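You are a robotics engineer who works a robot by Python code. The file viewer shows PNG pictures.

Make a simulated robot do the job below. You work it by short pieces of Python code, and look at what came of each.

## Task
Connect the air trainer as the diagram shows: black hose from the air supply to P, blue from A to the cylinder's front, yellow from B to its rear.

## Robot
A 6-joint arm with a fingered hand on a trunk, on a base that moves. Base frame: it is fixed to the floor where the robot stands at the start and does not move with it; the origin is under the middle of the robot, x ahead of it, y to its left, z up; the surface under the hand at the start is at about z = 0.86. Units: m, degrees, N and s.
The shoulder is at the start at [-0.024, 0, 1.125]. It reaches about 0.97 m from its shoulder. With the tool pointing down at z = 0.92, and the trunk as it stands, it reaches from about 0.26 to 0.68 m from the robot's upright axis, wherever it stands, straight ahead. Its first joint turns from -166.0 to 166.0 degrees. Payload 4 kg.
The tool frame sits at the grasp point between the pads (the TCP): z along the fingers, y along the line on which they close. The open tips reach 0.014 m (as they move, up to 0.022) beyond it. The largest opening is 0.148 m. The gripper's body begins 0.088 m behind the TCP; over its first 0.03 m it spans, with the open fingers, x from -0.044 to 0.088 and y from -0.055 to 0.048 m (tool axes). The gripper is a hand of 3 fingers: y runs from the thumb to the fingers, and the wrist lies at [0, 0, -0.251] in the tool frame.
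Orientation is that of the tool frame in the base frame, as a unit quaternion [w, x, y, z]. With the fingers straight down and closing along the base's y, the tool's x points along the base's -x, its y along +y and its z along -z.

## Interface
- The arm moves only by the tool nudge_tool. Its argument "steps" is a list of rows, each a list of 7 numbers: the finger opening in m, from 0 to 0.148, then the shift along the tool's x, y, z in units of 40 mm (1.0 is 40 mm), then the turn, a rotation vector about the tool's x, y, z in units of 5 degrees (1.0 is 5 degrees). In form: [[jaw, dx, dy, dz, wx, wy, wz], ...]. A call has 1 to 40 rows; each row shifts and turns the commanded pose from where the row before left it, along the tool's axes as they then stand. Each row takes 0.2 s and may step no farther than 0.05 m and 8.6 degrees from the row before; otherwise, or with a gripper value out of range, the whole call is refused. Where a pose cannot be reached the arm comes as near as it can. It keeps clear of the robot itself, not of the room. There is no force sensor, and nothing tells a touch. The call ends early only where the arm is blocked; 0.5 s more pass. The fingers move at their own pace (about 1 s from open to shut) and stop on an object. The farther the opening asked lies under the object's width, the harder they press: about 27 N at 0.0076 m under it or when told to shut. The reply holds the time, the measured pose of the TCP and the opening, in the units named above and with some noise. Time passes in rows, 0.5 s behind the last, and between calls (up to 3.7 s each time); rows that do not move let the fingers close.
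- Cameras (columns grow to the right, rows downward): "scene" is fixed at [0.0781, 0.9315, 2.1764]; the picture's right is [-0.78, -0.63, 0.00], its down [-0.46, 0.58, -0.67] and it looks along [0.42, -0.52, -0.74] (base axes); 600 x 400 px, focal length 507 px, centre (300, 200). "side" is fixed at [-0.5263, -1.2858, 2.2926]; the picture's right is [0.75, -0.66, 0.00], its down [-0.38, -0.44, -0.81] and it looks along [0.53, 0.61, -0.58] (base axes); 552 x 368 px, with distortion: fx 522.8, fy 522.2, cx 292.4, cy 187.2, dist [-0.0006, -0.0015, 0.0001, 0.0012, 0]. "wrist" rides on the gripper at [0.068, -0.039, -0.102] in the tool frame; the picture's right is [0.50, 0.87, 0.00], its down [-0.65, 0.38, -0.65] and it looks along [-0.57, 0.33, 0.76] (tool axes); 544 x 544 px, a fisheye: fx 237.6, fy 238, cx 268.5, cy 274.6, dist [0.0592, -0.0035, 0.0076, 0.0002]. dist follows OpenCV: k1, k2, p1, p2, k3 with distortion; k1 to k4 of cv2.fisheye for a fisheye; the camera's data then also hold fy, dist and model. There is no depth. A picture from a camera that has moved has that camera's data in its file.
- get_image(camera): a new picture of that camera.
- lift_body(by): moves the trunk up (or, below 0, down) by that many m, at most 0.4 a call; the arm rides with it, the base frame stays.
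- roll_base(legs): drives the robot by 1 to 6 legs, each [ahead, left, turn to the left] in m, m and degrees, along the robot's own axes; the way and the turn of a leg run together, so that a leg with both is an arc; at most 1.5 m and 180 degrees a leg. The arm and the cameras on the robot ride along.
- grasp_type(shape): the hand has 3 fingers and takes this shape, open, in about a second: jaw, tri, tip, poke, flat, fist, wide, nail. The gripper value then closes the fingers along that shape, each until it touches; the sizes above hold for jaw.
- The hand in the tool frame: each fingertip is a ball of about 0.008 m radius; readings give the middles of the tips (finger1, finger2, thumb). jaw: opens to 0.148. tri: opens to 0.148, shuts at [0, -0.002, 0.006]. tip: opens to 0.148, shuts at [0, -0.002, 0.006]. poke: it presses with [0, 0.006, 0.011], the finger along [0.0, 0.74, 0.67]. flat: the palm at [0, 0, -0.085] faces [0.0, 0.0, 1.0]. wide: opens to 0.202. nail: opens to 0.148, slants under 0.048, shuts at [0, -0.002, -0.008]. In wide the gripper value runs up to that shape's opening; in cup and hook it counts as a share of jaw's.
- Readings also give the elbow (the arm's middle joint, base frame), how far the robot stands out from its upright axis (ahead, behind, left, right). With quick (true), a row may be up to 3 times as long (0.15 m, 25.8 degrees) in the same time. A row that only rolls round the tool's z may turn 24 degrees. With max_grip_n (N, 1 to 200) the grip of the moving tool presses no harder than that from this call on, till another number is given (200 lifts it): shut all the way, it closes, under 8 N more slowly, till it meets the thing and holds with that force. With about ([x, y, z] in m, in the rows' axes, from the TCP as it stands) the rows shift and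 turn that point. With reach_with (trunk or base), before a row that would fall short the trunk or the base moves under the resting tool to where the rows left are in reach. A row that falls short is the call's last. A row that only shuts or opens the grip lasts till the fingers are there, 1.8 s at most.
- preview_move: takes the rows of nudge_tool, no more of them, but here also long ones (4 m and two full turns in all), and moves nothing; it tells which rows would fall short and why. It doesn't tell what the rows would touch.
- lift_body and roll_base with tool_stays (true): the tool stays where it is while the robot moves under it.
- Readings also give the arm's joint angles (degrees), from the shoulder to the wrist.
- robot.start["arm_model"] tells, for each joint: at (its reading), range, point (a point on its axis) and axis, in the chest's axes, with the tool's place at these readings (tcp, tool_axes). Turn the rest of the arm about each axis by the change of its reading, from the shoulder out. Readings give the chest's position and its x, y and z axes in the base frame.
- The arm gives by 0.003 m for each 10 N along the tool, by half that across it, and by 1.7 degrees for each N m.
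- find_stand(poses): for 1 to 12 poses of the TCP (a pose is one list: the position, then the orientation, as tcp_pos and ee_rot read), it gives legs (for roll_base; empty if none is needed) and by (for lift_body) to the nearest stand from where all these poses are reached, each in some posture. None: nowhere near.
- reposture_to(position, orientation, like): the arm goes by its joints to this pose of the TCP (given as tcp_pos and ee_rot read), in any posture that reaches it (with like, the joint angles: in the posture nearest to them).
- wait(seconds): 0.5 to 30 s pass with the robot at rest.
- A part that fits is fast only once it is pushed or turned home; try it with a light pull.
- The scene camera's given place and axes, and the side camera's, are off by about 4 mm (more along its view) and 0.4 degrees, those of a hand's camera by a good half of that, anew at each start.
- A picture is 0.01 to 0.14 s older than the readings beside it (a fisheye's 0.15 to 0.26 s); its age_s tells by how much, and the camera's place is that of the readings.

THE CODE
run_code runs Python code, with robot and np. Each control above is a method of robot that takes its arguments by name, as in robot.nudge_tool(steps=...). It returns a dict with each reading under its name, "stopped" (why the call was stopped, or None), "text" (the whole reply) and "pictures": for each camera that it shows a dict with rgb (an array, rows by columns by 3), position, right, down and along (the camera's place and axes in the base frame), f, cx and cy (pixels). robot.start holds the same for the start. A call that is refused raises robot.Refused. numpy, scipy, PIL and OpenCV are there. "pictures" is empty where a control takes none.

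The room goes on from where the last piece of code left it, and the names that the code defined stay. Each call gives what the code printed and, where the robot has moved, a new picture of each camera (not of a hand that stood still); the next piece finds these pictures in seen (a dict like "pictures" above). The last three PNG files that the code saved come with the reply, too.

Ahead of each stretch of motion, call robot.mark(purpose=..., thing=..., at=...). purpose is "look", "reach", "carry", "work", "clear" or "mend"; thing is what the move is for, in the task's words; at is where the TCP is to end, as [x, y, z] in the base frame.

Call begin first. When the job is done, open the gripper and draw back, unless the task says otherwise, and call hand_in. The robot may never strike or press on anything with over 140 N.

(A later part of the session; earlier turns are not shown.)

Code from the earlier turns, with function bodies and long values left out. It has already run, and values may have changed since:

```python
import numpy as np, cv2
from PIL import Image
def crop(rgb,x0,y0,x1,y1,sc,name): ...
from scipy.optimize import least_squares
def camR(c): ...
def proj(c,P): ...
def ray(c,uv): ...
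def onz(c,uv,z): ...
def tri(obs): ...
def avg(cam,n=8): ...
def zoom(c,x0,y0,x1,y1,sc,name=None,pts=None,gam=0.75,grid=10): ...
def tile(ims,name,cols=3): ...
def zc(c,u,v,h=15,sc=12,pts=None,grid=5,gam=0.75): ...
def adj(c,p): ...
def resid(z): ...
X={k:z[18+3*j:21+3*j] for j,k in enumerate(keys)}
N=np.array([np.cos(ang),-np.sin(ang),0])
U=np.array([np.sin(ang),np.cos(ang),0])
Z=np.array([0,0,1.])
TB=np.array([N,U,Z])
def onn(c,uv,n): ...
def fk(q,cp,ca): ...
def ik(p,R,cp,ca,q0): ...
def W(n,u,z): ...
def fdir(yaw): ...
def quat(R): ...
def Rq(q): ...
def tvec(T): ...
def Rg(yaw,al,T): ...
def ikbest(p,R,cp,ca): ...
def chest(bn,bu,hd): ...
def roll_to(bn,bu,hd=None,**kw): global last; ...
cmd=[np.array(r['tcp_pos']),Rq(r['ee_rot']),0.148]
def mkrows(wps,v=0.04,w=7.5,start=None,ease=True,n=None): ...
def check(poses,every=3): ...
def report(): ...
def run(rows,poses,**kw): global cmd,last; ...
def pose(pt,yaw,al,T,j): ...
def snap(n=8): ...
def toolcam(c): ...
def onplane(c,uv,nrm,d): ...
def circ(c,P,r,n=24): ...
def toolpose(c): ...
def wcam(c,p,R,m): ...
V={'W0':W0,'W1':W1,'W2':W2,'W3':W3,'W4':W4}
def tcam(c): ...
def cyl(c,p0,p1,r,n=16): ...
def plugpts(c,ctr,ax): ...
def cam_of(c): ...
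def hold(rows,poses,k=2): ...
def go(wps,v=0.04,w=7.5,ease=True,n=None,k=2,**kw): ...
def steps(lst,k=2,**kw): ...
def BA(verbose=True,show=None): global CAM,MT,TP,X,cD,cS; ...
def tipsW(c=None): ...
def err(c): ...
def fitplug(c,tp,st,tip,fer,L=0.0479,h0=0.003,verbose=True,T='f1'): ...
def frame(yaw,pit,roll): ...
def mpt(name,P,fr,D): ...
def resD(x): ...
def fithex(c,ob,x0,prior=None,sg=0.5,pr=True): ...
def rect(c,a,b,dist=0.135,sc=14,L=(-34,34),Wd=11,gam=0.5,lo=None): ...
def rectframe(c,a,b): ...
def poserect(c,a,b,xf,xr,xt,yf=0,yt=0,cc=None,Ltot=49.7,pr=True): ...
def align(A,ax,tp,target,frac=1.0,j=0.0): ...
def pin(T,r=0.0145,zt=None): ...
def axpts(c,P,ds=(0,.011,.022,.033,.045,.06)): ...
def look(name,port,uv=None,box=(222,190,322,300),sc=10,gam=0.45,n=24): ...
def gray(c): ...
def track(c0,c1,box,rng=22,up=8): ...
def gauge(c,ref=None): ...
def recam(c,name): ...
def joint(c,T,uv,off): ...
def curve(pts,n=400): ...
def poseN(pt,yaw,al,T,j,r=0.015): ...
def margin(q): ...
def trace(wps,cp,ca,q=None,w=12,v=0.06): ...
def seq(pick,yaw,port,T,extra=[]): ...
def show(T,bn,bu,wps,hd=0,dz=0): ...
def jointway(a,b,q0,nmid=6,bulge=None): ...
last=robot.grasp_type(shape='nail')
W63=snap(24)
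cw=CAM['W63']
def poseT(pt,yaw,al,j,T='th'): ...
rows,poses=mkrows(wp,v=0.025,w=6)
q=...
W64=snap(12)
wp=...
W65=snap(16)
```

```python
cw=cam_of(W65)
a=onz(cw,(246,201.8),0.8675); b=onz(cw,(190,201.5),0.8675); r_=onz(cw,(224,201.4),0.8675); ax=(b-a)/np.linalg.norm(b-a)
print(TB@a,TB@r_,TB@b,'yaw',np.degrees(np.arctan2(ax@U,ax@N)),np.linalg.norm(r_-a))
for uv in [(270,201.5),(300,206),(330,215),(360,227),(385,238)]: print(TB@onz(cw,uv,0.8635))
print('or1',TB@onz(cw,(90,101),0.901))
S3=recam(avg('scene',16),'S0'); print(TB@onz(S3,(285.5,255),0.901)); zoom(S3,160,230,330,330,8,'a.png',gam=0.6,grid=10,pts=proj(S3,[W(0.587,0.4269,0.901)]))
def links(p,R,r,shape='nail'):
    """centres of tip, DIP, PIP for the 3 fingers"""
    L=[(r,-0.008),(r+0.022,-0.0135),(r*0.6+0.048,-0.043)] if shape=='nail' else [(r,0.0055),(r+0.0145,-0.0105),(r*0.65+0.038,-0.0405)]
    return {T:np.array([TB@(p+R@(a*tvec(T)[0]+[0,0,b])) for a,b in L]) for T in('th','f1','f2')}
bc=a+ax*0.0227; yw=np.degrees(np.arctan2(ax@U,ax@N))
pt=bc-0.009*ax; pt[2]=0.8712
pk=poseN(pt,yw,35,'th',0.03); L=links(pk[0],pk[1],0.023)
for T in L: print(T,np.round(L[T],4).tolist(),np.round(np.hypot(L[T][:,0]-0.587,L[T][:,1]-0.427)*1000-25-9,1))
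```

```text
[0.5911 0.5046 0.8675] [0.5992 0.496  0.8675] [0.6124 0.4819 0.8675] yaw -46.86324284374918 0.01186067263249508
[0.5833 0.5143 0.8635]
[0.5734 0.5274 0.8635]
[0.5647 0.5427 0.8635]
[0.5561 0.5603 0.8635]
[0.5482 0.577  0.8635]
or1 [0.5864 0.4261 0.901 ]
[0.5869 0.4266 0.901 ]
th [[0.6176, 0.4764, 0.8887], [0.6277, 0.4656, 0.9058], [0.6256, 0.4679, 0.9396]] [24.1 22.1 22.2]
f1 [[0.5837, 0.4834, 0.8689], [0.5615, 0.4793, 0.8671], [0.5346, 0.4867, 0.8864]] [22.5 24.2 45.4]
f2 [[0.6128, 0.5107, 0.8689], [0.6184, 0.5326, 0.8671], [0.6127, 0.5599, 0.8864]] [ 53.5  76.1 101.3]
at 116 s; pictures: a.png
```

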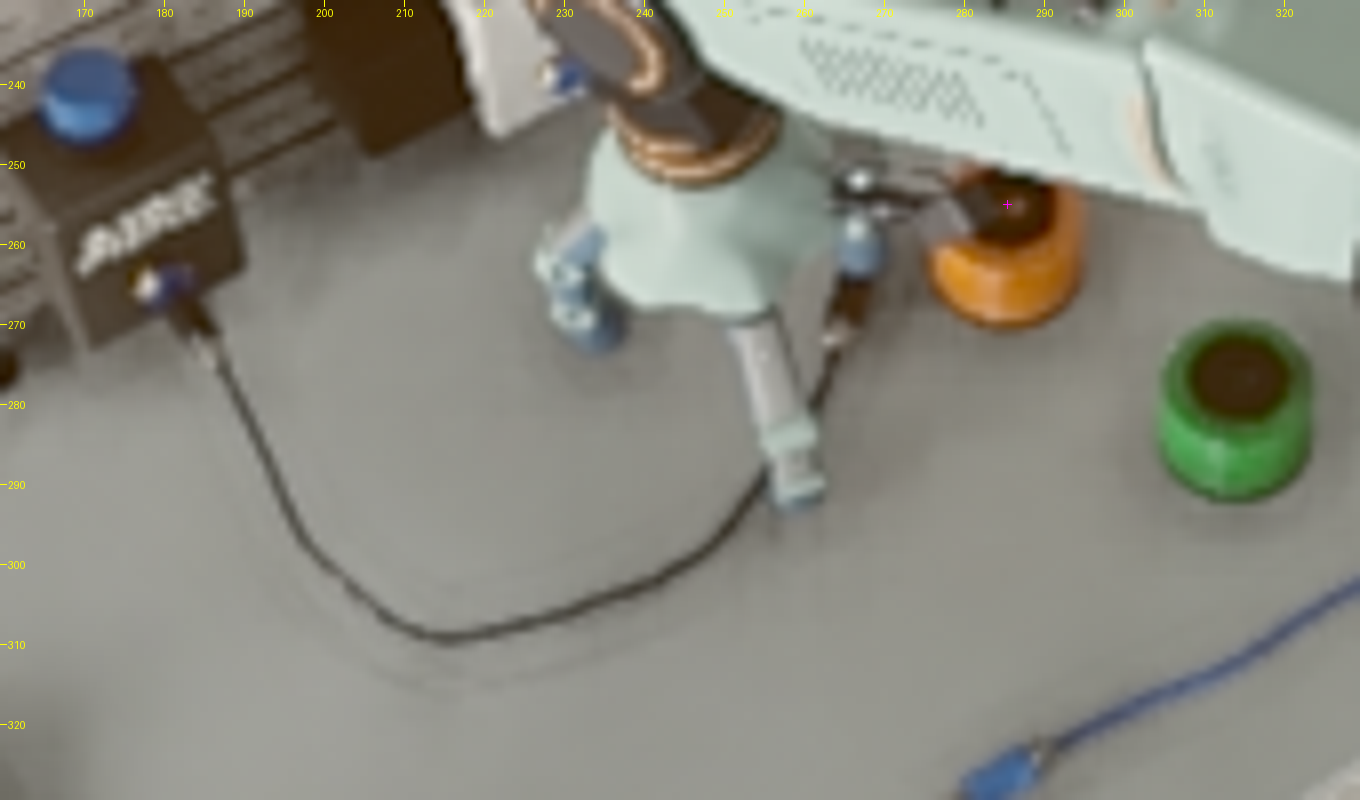

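```python
pt=bc-0.009*ax; pt[2]=0.8691
pk=poseN(pt,yw,35,'th',0.03)
w1=(cmd[0]+0.022*Z,cmd[1],0.095)
w2=poseN(pt-0.004*ax+0.04*Z,yw-6,26,'th',0.042)
w3=poseN(pt+0.017*Z,yw,35,'th',0.03)
rows,poses=mkrows([w1,w2,w3],v=0.016,w=6.5); print(len(rows))
for p,R,j in poses:
    L=links(p,R,j/2+0.008,'nail' if j<0.05 else 'jaw'); a_=np.concatenate(list(L.values())); print(round(j,3),'minz',a_[:,2].min().round(4),'or1',np.round(min([np.hypot(x[0]-0.587,x[1]-0.427)*1000-34 for x in a_ if x[2]<0.912]+[99])))
robot.mark(purpose="reach",thing="black hose's free plug",at=pk[0].tolist())
run(*hold(rows,poses,2))
W66=snap(16); print(tipsW(W66)); cw=cam_of(W66)
zoom(W66,200,190,340,330,8,'a.png',gam=0.5,grid=10,pts=proj(cw,[a,a+ax*0.0117,a+ax*0.0337,a+ax*0.0497]))
```

```text
10
0.099 minz 0.8813 or1 17.0
0.096 minz 0.8949 or1 27.0
0.088 minz 0.8955 or1 30.0
0.077 minz 0.8942 or1 29.0
0.067 minz 0.8934 or1 25.0
0.056 minz 0.8933 or1 38.0
0.046 minz 0.9059 or1 31.0
0.038 minz 0.9009 or1 25.0
0.032 minz 0.8878 or1 23.0
0.03 minz 0.882 or1 23.0
t 119.1 stopped None tcp(nuz) [0.6074 0.4874 0.8828] err(nuz)mm [-0.4  0.6 -1. ] rot err [-0.08  0.34 -0.3 ]
 grip 0.0276 tips [[0.0173, 0.0098, -0.0088], [-0.0171, 0.0096, -0.0093], [0.0003, -0.0215, -0.0098]] r [19.9 19.6 21.5] q [-13.9, 24.9, 0.0, 88.4, -45.9, 56.2, -76.5]
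[[0.5859 0.4857 0.8847]
 [0.6111 0.5091 0.8851]
 [0.6155 0.4788 0.9033]]
at 119 s; pictures: scene, wrist, side, a.png
```

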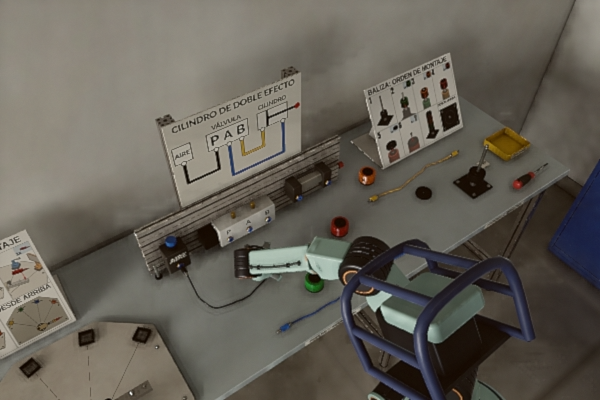

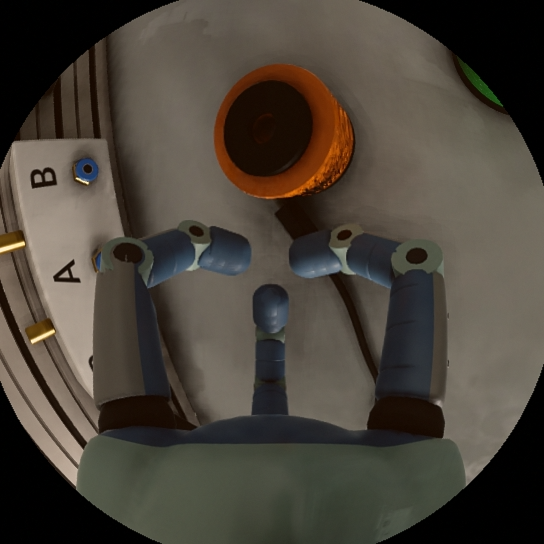

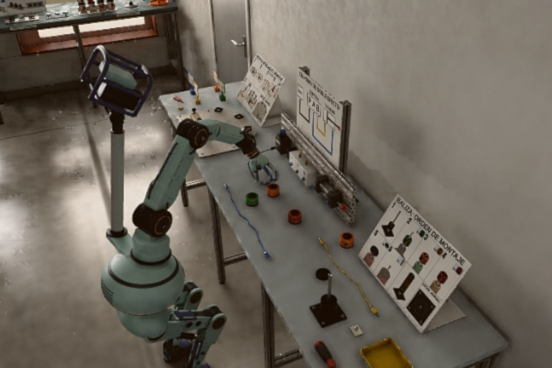

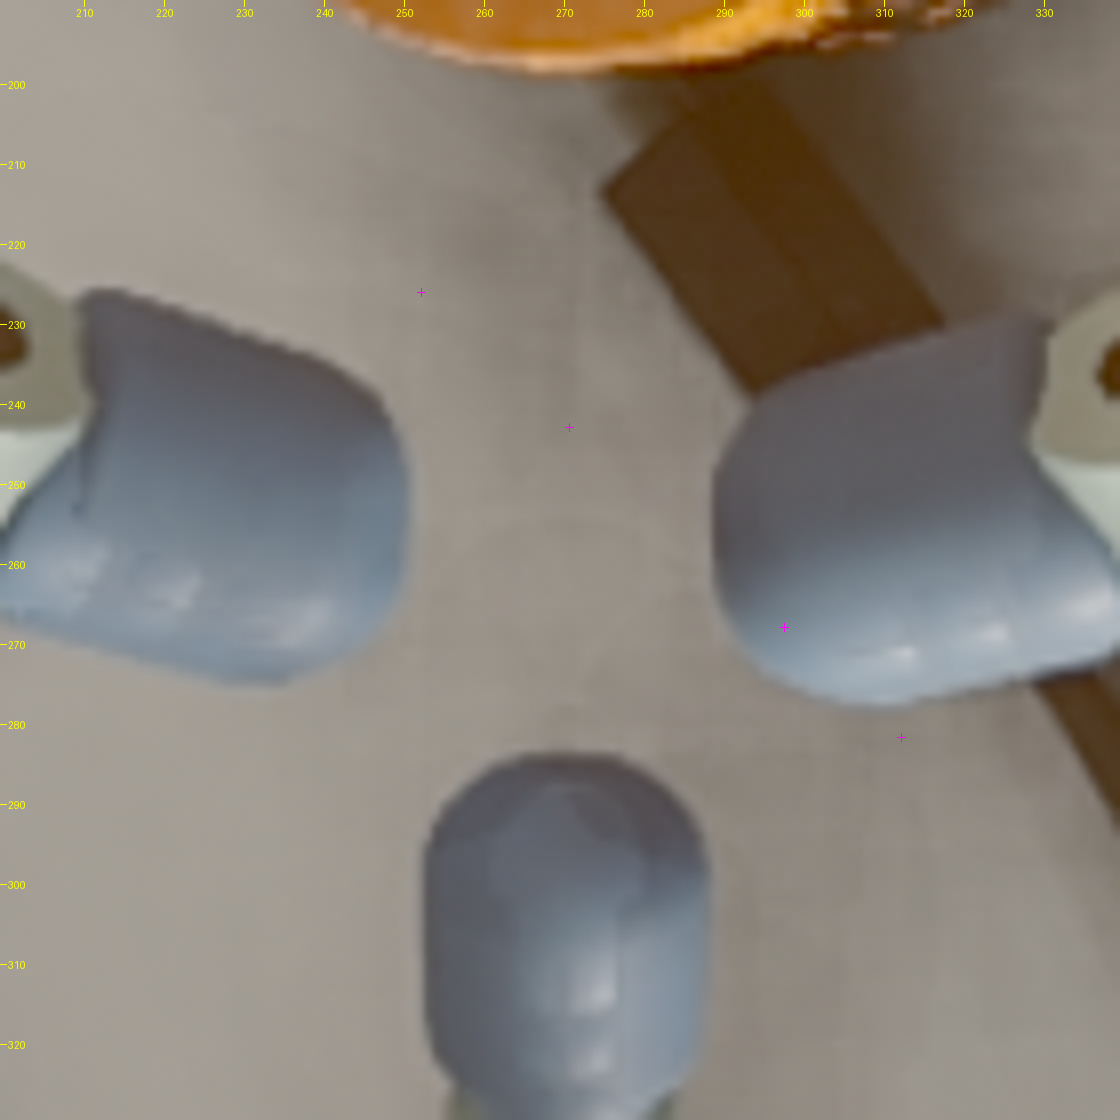

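```python
zoom(W66,250,170,390,320,8,'a.png',gam=0.35,grid=10)
l1,l2=onz(cw,(274.5,213.5),0.8675),onz(cw,(294,239.5),0.8675); r1,r2=onz(cw,(297,201),0.8675),onz(cw,(317.5,229.5),0.8675)
for x in (l1,l2,r1,r2): print(TB@x)
for uv in [(333,276),(345,298),(360,338),(375,378)]: print(TB@onz(cw,uv,0.866),TB@onz(cw,uv,0.863))
print('or1',TB@onz(cw,(264.5,127),0.901))
S3=recam(avg('scene',16),'S0'); D3=recam(avg('side',16),'D0'); zoom(S3,160,230,330,330,8,'b.png',gam=0.6,grid=10,pts=proj(S3,[W(0.587,0.4269,0.901)]))
```

```text
[0.6081 0.4631 0.8675]
[0.5986 0.4793 0.8675]
[0.593  0.4583 0.8675]
[0.5838 0.475  0.8675]
[0.5787 0.5018 0.866 ] [0.5797 0.5028 0.863 ]
[0.5729 0.5151 0.866 ] [0.5737 0.5164 0.863 ]
[0.5651 0.541  0.866 ] [0.5656 0.543  0.863 ]
[0.5552 0.5711 0.866 ] [0.5555 0.5738 0.863 ]
or1 [0.587  0.4261 0.901 ]
at 119 s; pictures: a.png, b.png
```

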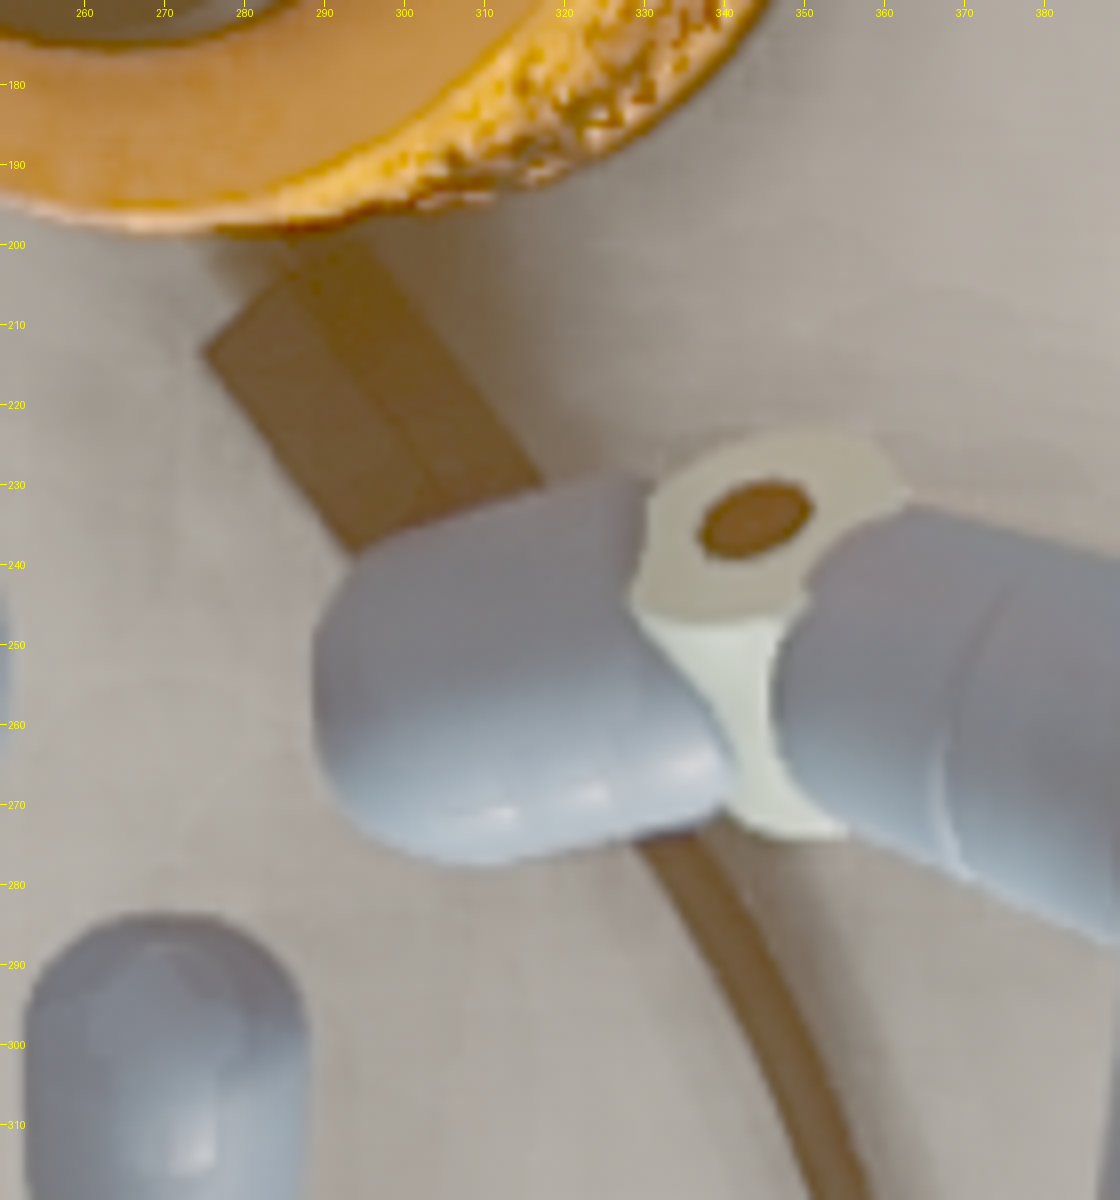

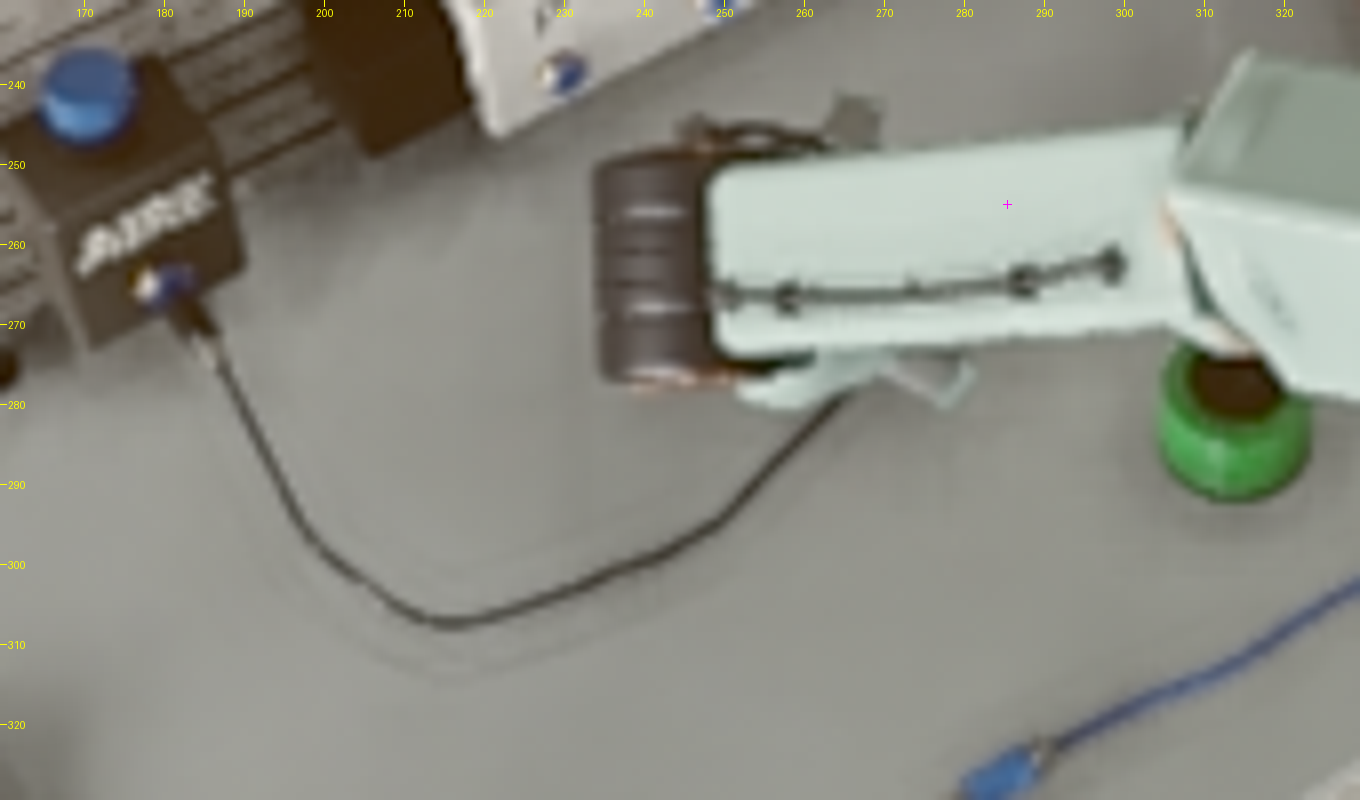

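```python
def cylpts(cn,cu,r,z,n=36): return [W(cn+r*np.cos(t),cu+r*np.sin(t),z) for t in np.linspace(0,2*np.pi,n,endpoint=False)]
def orange(c):
    a=c['f32']; return ((a[...,0]>1.8*a[...,2]+15)&(a[...,0]>1.25*a[...,1])).astype(np.uint8)
views=[(CAM['W63'],W63),(cam_of(W64),W64),(cam_of(W65),W65),(cam_of(W66),W66)]
cts=[]
for cc_,c in views:
    m=orange(c); uv=proj(cc_,W(0.587,0.4265,0.895)); cs_,_=cv2.findContours(cv2.morphologyEx(m,cv2.MORPH_CLOSE,np.ones((3,3))),cv2.RETR_EXTERNAL,cv2.CHAIN_APPROX_NONE)
    k=max(cs_,key=lambda x:cv2.contourArea(cv2.convexHull(x))); h=cv2.convexHull(k)[:,0].astype(float); h=h[np.hypot(h[:,0]-272,h[:,1]-272)<270]; cts.append(h)
def rs(x):
    o=[]
    for (cc_,c),h in zip(views,cts):
        pp=proj(cc_,cylpts(x[0],x[1],x[2],x[3],90)+cylpts(x[0],x[1],x[2],0.864,90)); H=cv2.convexHull(pp.astype(np.float32))
        o+=[cv2.pointPolygonTest(H,(float(a),float(b)),True)-0.5 for a,b in h]
    return np.array(o)
o=least_squares(rs,[0.587,0.4265,0.025,0.901],loss='soft_l1',diff_step=1e-4,x_scale=0.001); print(o.x,np.std(o.fun)); OR=o.x
ax=fdir(-60); bc=W(0.5958,0.4687,0.8675)
def clr(p,R,r):
    L=links(p,R,r); o={}
    for T in L:
        P=np.concatenate([np.linspace(L[T][0],L[T][1],12),np.linspace(L[T][1],L[T][2],12)])
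        dr=np.maximum(np.hypot(P[:,0]-OR[0],P[:,1]-OR[1])-OR[2],0); dz=np.maximum(P[:,2]-OR[3],0); o[T]=round(float((np.hypot(dr,dz)*1000-8.5).min()),1)
    return o
for al in (35,38):
  for yw in (-60,-55,-50,-46):
    pt=bc-0.010*ax; pt[2]=0.8712; p,R,_=poseN(pt,yw,al,'th',0); print(al,yw,clr(p,R,0.0205),clr(p,R,0.014))
```

```text
[0.5874 0.4267 0.03   0.8985] 80.01769091673982
35 -60 {'th': -8.5, 'f1': 7.1, 'f2': 25.5} {'th': -7.8, 'f1': 6.3, 'f2': 19.6}
35 -55 {'th': -5.8, 'f1': 5.6, 'f2': 26.4} {'th': -5.5, 'f1': 5.3, 'f2': 20.4}
35 -50 {'th': -3.1, 'f1': 4.1, 'f2': 27.2} {'th': -2.8, 'f1': 4.4, 'f2': 21.1}
35 -46 {'th': -0.8, 'f1': 2.9, 'f2': 27.7} {'th': -0.7, 'f1': 3.6, 'f2': 21.6}
38 -60 {'th': -7.6, 'f1': 7.1, 'f2': 25.4} {'th': -6.9, 'f1': 6.3, 'f2': 19.6}
38 -55 {'th': -5.2, 'f1': 5.5, 'f2': 26.3} {'th': -4.7, 'f1': 5.3, 'f2': 20.4}
38 -50 {'th': -2.7, 'f1': 4.0, 'f2': 27.1} {'th': -2.3, 'f1': 4.4, 'f2': 21.1}
38 -46 {'th': -0.6, 'f1': 2.8, 'f2': 27.7} {'th': -0.4, 'f1': 3.6, 'f2': 21.6}
at 119 s; pictures: none, as the robot has not moved
```

```python
im=Image.new('RGB',(1400,1400))
for i,(cc_,c) in enumerate(views):
    uv=proj(cc_,W(0.587,0.4265,0.885)); x,y=int(uv[0]),int(uv[1]); h=[60,100,100,100][i]
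    x0,y0=max(x-h,0),max(y-h,0)
    im.paste(zoom(c,x0,y0,x0+2*h,y0+2*h,350/h,gam=0.5,grid=20,pts=proj(cc_,cylpts(0.5874,0.4267,0.028,0.8995,24)+cylpts(0.5874,0.4267,0.028,0.8605,24))),(700*(i%2),700*(i//2)))
im.save('a.png')
```

```text
at 119 s; pictures: a.png
```

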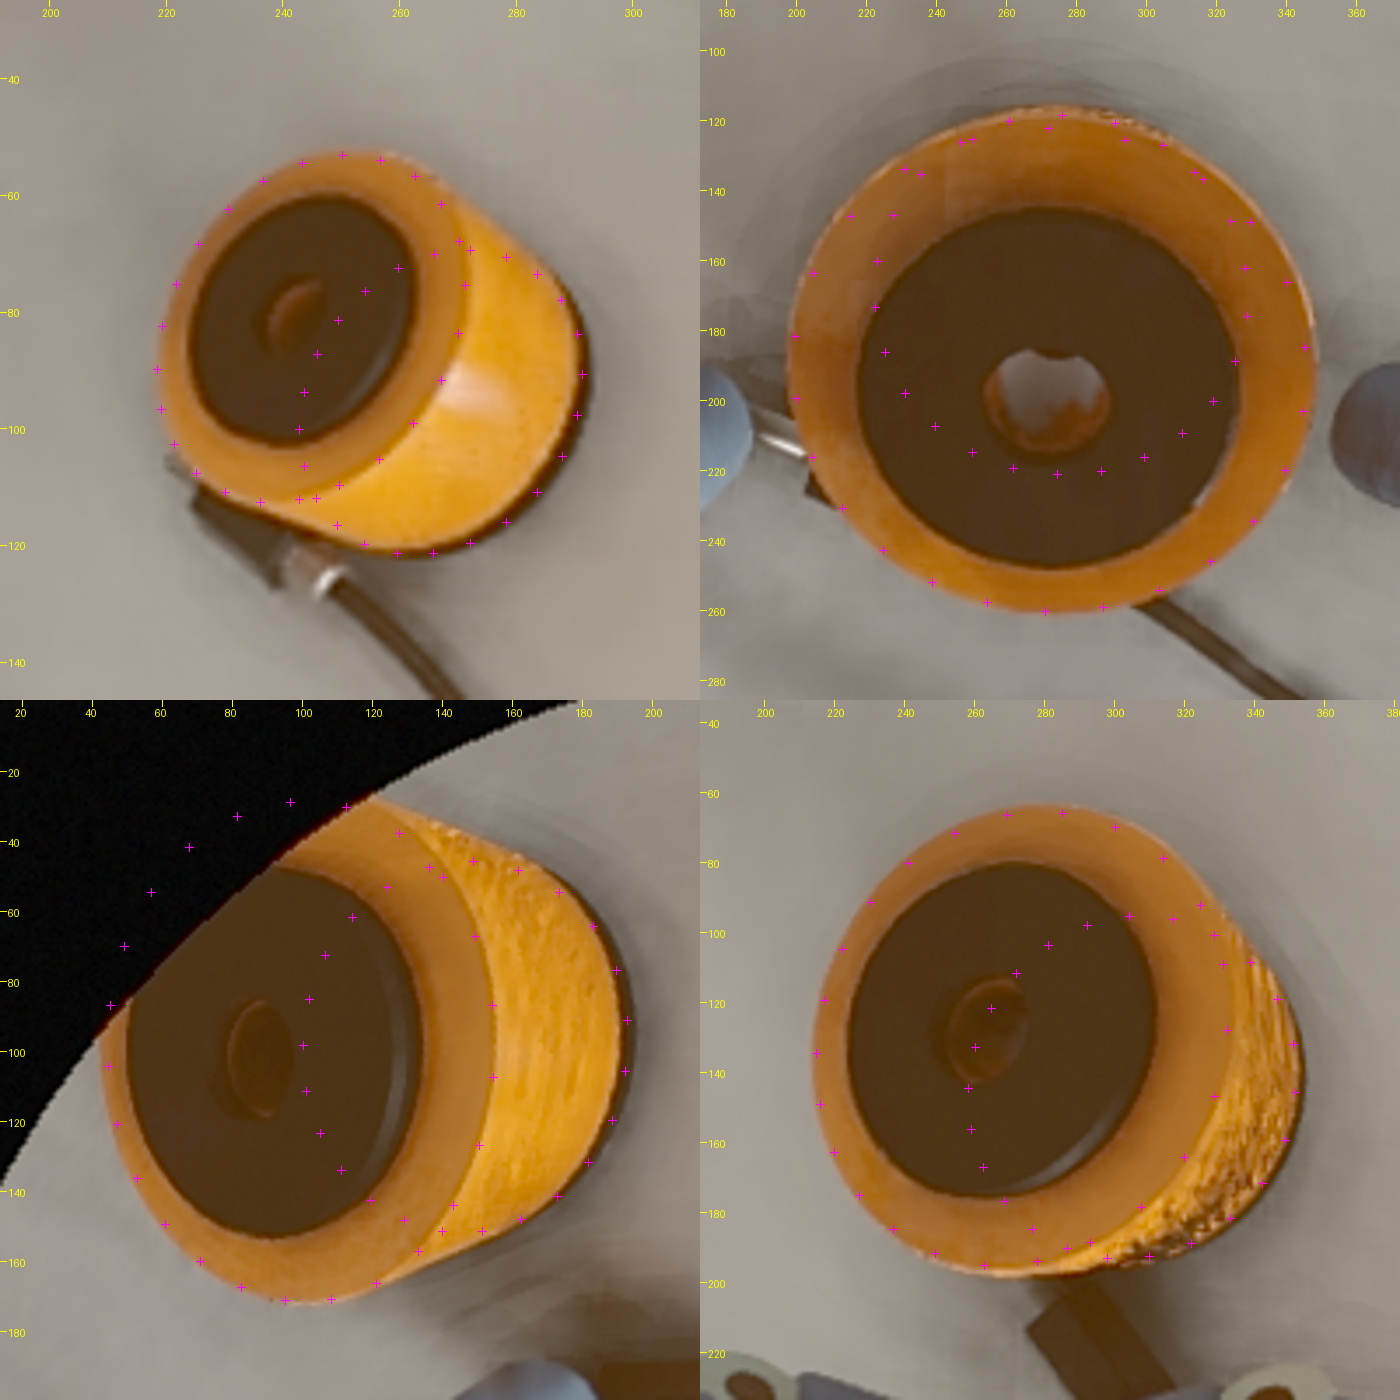

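```python
OR=[0.5874,0.4267,0.029,0.8995]
r=robot.get_image(camera='wrist'); print({k:r[k] for k in r if k in('t','fingertips','grip_width')})
ax=fdir(-60); pt=bc-0.010*ax+0.0005*fdir(-150); pt[2]=0.8691
YW,AL=-49,36
def up(p,dz,ds=0): return poseN(p+dz*Z+ds*ax,YW,AL,'th',0.03)
wp=[up(pt,0.015,-0.014),up(pt,0.006,-0.011),up(pt,0.0045,0)]
rows,poses=mkrows(wp,v=0.007,w=5); print(len(rows))
for p,R,j in poses:
    L=links(p,R,0.0215); print(clr(p-0.001*Z,R,0.0215),[np.round([(W(*L[T][0])-bc)@ax*1000,(W(*L[T][0])-bc)@fdir(30)*1000,L[T][0][2]*1000],1).tolist() for T in('f1','f2')])
```

```text
{}
7
{'th': 17.3, 'f1': 18.8, 'f2': 46.3} [[-19.7, -6.2, 884.2], [-27.9, 30.1, 884.2]]
{'th': 11.4, 'f1': 18.3, 'f2': 42.2} [[-21.8, -14.4, 883.7], [-29.6, 22.1, 883.6]]
{'th': 8.0, 'f1': 18.4, 'f2': 40.0} [[-23.0, -18.9, 882.6], [-30.3, 17.6, 882.6]]
{'th': 5.5, 'f1': 17.5, 'f2': 38.9} [[-22.1, -19.3, 878.1], [-29.2, 17.3, 878.1]]
{'th': 2.2, 'f1': 14.4, 'f2': 36.5} [[-19.0, -19.3, 872.8], [-26.1, 17.3, 872.8]]
{'th': -0.7, 'f1': 8.3, 'f2': 31.6} [[-12.7, -19.3, 871.8], [-19.8, 17.3, 871.8]]
{'th': -1.9, 'f1': 4.7, 'f2': 28.9} [[-9.0, -19.3, 871.7], [-16.1, 17.3, 871.7]]
at 119 s; pictures: none, as the robot has not moved
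```

```python
pt=bc-0.0085*ax; pt[2]=0.8691
def up(p,dz,ds=0,j=0.034): return poseN(p+dz*Z+ds*ax,YW,AL,'th',j)
wp=[up(pt,0.016,-0.014),up(pt,0.007,-0.011),up(pt,0.005,0)]
rows,poses=mkrows(wp,v=0.008,w=5)
for r_ in rows: r_[0]=0.034
robot.mark(purpose="reach",thing="black hose's free plug",at=wp[-1][0].tolist())
run(*hold(rows,poses,2))
W67=snap(16); print(tipsW(W67)); cw=cam_of(W67)
zoom(W67,200,180,340,320,8,'a.png',gam=0.4,grid=10,pts=proj(cw,[bc+s*ax for s in(-0.0227,-0.011,0,0.011,0.027)]+cylpts(0.5874,0.4267,0.029,0.8995,48)))
```

```text
t 120.8 stopped None tcp(nuz) [0.5972 0.4687 0.872 ] err(nuz)mm [-1.4  0.7 -0. ] rot err [-0.29  0.04 -0.14]
 grip 0.0327 tips [[0.0222, 0.013, -0.0074], [-0.0225, 0.0136, -0.0081], [0.0, -0.0251, -0.0079]] r [25.7 26.3 25.1] q [-13.1, 24.2, 0.0, 92.5, -48.7, 55.0, -71.8]
[[0.5706 0.4651 0.8697]
 [0.6039 0.495  0.8697]
 [0.6074 0.4567 0.8925]]
at 121 s; pictures: scene, wrist, side, a.png
```

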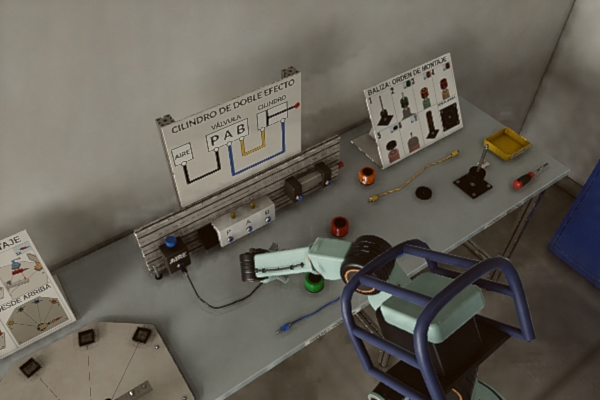

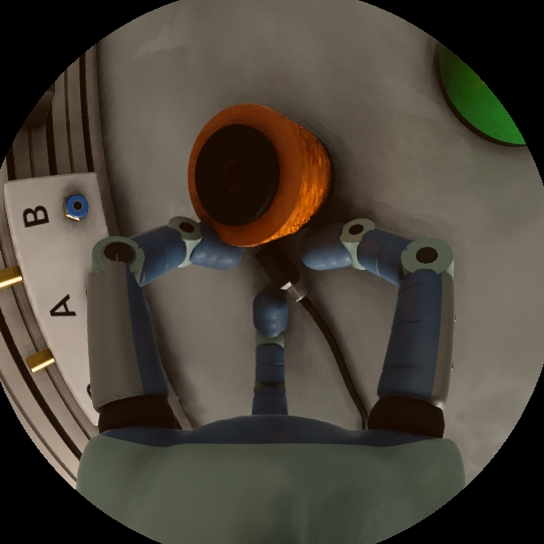

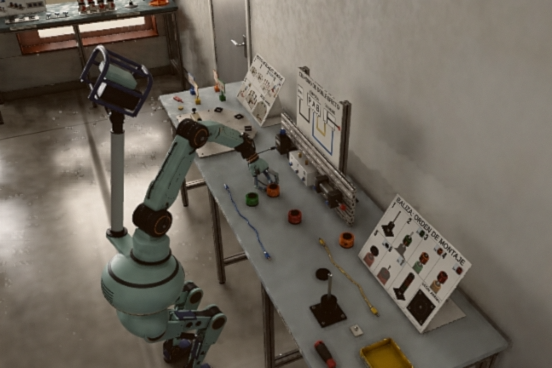

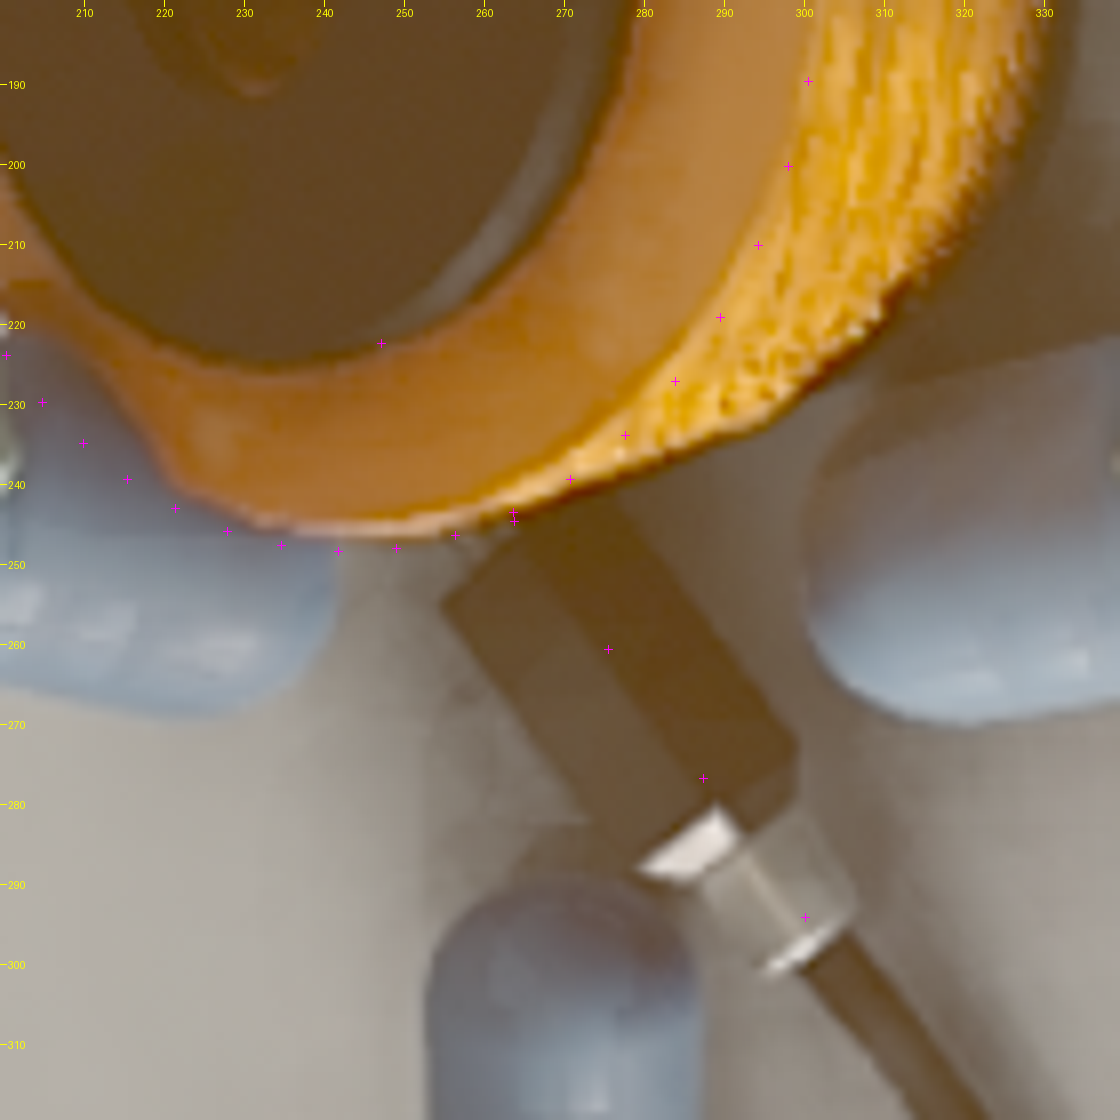

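```python
p1=up(pt,0.0005,-0.002)
robot.mark(purpose="reach",thing="black hose's free plug",at=p1[0].tolist())
steps([p1,(p1[0],p1[1],0.0),(p1[0],p1[1],0.0),(p1[0],p1[1],0.0)],k=1,max_grip_n=6)
W68=snap(16); print(tipsW(W68)); cw=cam_of(W68)
zoom(W68,200,180,340,320,8,'a.png',gam=0.4,grid=10,pts=proj(cw,cylpts(0.5874,0.4267,0.029,0.8995,48)))
```

```text
t 122.9 stopped None tcp(nuz) [0.5963 0.4703 0.8681] err(nuz)mm [-1.3  0.6  0.6] rot err [-0.25  0.19 -0.17]
 grip 0.0139 tips [[0.0123, 0.0057, -0.0075], [-0.0135, 0.006, -0.0075], [0.0002, -0.0127, -0.0099]] r [13.6 14.8 12.7] q [-13.3, 24.4, 0.0, 92.8, -49.0, 54.6, -71.2]
[[0.5812 0.4694 0.8704]
 [0.6006 0.4864 0.8701]
 [0.5992 0.4671 0.8831]]
at 123 s; pictures: scene, wrist, side, a.png
```

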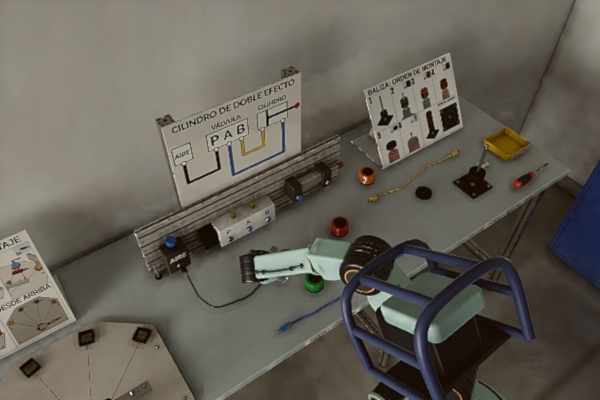

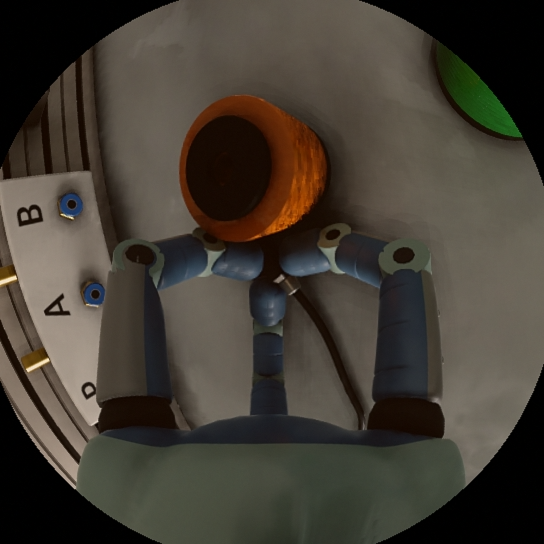

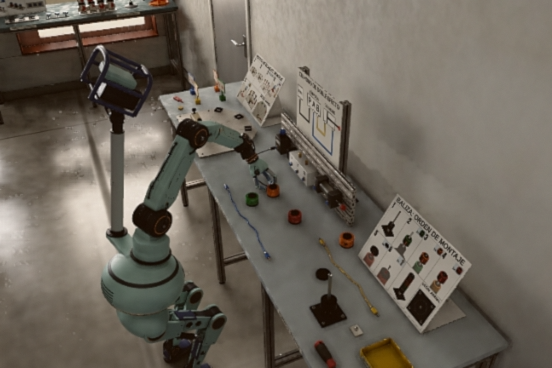

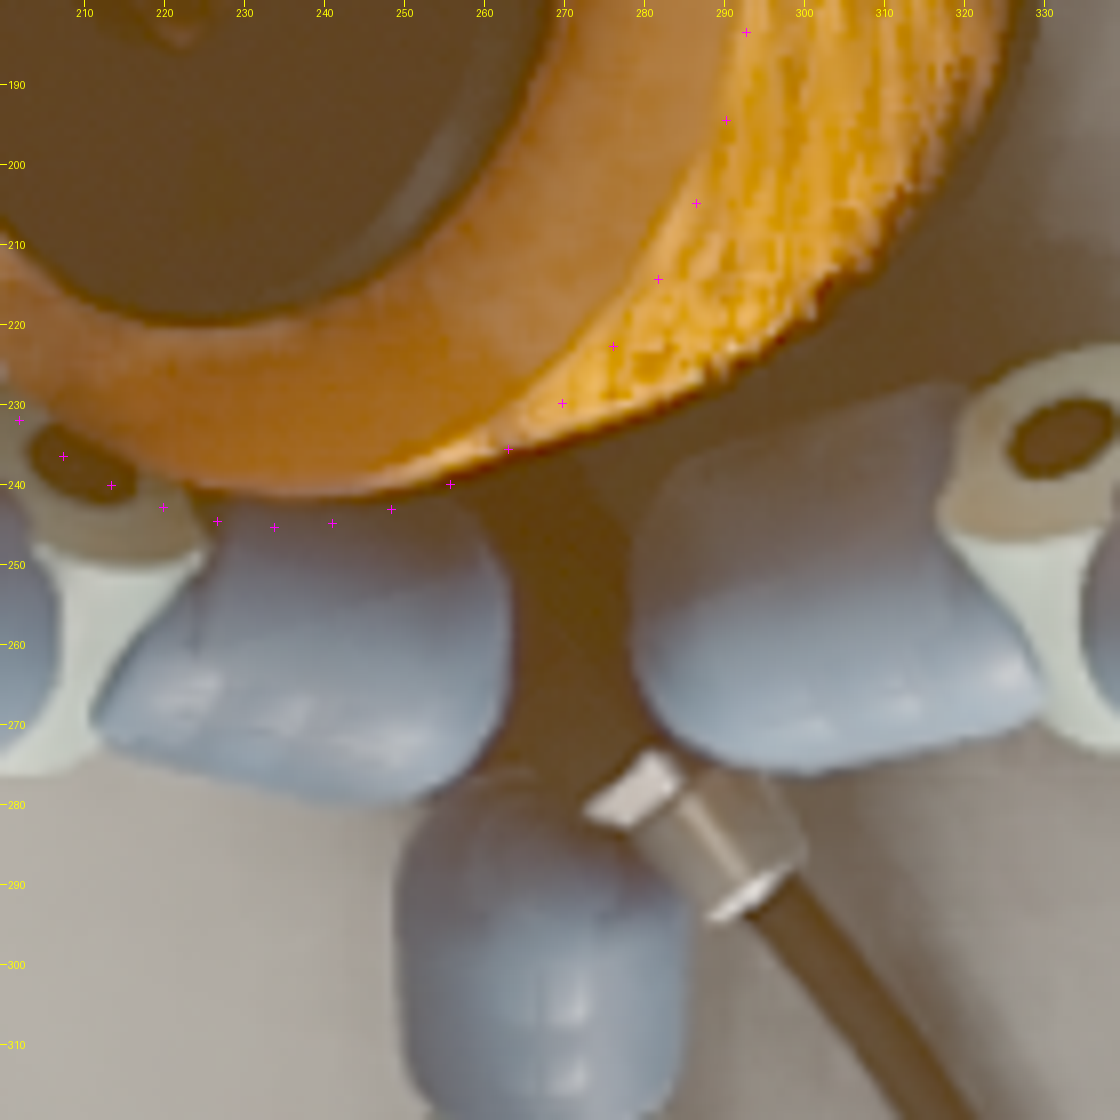

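```python
p0,R0,_=cmd
wp=[(p0+0.012*Z+0.003*fdir(60),R0,0.0),(p0+0.032*Z+0.014*fdir(55),R0,0.0),poseN(W(0.632,0.520,0.921),-20,36,'th',0.0),poseN(W(0.662,0.541,0.9235),6,36,'th',0.0)]
rows,poses=mkrows(wp,v=0.010,w=5.5); print(len(rows))
robot.mark(purpose="carry",thing="black hose plug to port P",at=wp[-1][0].tolist())
run(*hold(rows,poses,2))
c=look('W69','P',box=(200,180,340,320),sc=8,gam=0.45)
```

```text
18
t 127.0 stopped None tcp(nuz) [0.673  0.5434 0.9204] err(nuz)mm [ 0.2  1.3 -1. ] rot err [ 0.12  0.29 -0.12]
 grip 0.0124 tips [[0.0123, 0.0057, -0.0075], [-0.0124, 0.0052, -0.0072], [0.0006, -0.0112, -0.0103]] r [13.6 13.4 11.2] q [-6.6, 20.3, 0.0, 89.7, -25.3, 25.8, -144.1]
[[0.6648 0.5293 0.9233]
 [0.6629 0.5539 0.9234]
 [0.6756 0.5421 0.9354]] err [-0.2  0.3 -0.9] port px [217.1382 195.2867]
at 127 s; pictures: scene, wrist, side, a.png
```

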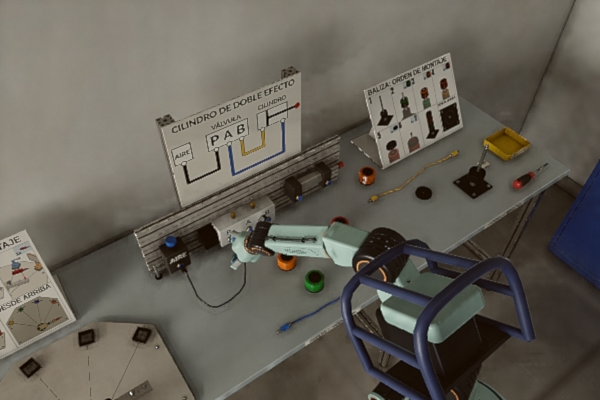

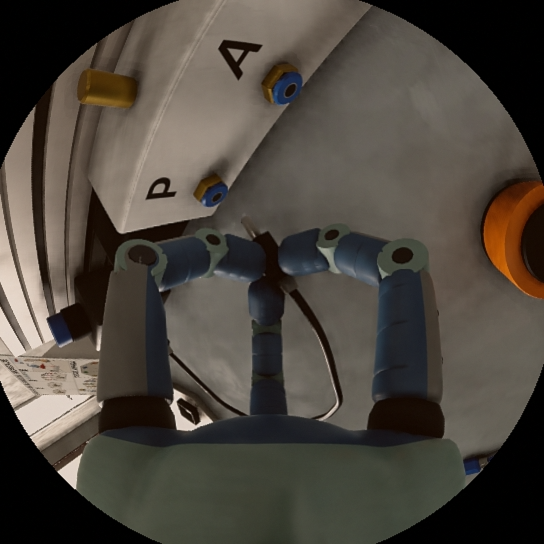

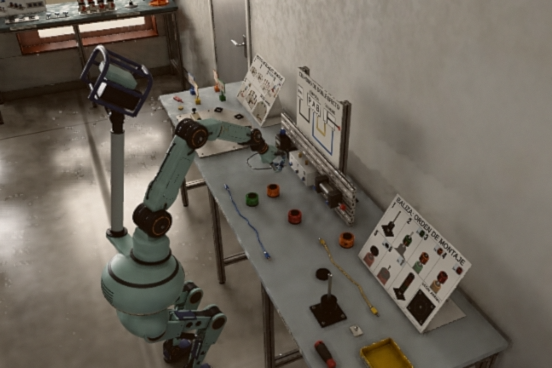

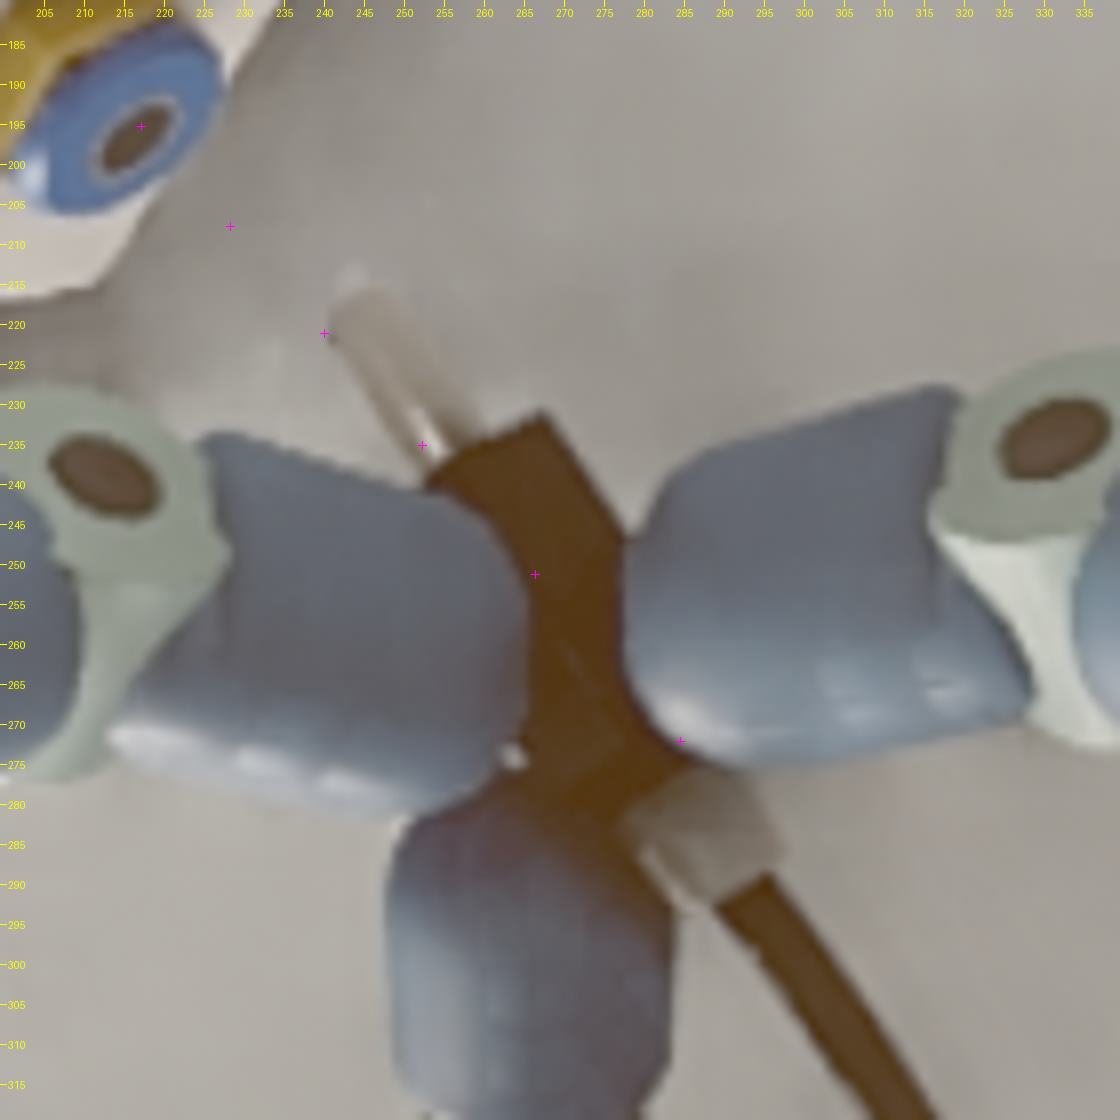

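```python
V['W69']=W69
cw=cam_of(W69); uvA=proj(cw,X['A']); x,y=int(uvA[0]),int(uvA[1])
a1=zoom(W69,x-20,y-20,x+20,y+20,14,gam=0.6,grid=5,pts=[uvA]); uvP=proj(cw,X['P']); x,y=int(uvP[0]),int(uvP[1]); a2=zoom(W69,x-20,y-20,x+20,y+20,14,gam=0.6,grid=5,pts=[uvP])
cw69=dict(cw); 
rr=rect(cw,(244,218),(292.3,290.5),sc=16,gam=0.4)
im=Image.new('RGB',(1120,560+352)); im.paste(a1,(0,0)); im.paste(a2,(560,0)); im.paste(rr,(0,560)); im.save('a.png')
c7=cam_of(W67); f7=onz(c7,(300.8,297.7),0.8675); l1,l2=onz(c7,(254.5,255),0.8675),onz(c7,(279.5,288),0.8675); r1,r2=onz(c7,(277,242.5),0.8675),onz(c7,(299,272),0.8675)
for d in (l1-l2,r1-r2): print('yaw',np.degrees(np.arctan2(d@U,d@N)))
c8=cam_of(W68); f8=onz(c8,(295,291),0.8675); print(TB@f7,TB@f8)
p8,R8=toolpose(W68); p9,R9=toolpose(W69)
for yw in (-62,-60,-58,-56):
    A=p9+R9@R8.T@(f8+0.0497*fdir(yw)-p8); B=p9+R9@R8.T@(f8-p8); d=A-B; print(yw,proj(cw,A),proj(cw,B),TB@A,TB@B,np.degrees(np.arctan2(d@U,d@N)),np.degrees(np.arcsin(d[2]/0.0497)))
zoom(W68,255,255,325,325,14,'b.png',gam=0.4,grid=5); zoom(W69,225,205,325,305,11,'c.png',gam=0.4,grid=5)
```

```text
yaw -58.74943858098422
yaw -59.88999963504117
[0.5844 0.4904 0.8675] [0.5846 0.4873 0.8675]
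-62 [242.672  215.9377] [295. 291.] [0.7013 0.5363 0.9202] [0.652  0.5423 0.9206] -6.948141190815952 -0.4850015520702361
-60 [240.862  217.9321] [295. 291.] [0.7015 0.538  0.9202] [0.652  0.5423 0.9206] -4.9480873563390775 -0.4768455788687297
-58 [239.1413 219.9839] [295. 291.] [0.7016 0.5398 0.9202] [0.652  0.5423 0.9206] -2.9480384286808095 -0.46810863973722294
-56 [237.5099 222.0893] [295. 291.] [0.7017 0.5415 0.9202] [0.652  0.5423 0.9206] -0.9479946462015443 -0.4588013812566852
at 127 s; pictures: a.png, b.png, c.png
```

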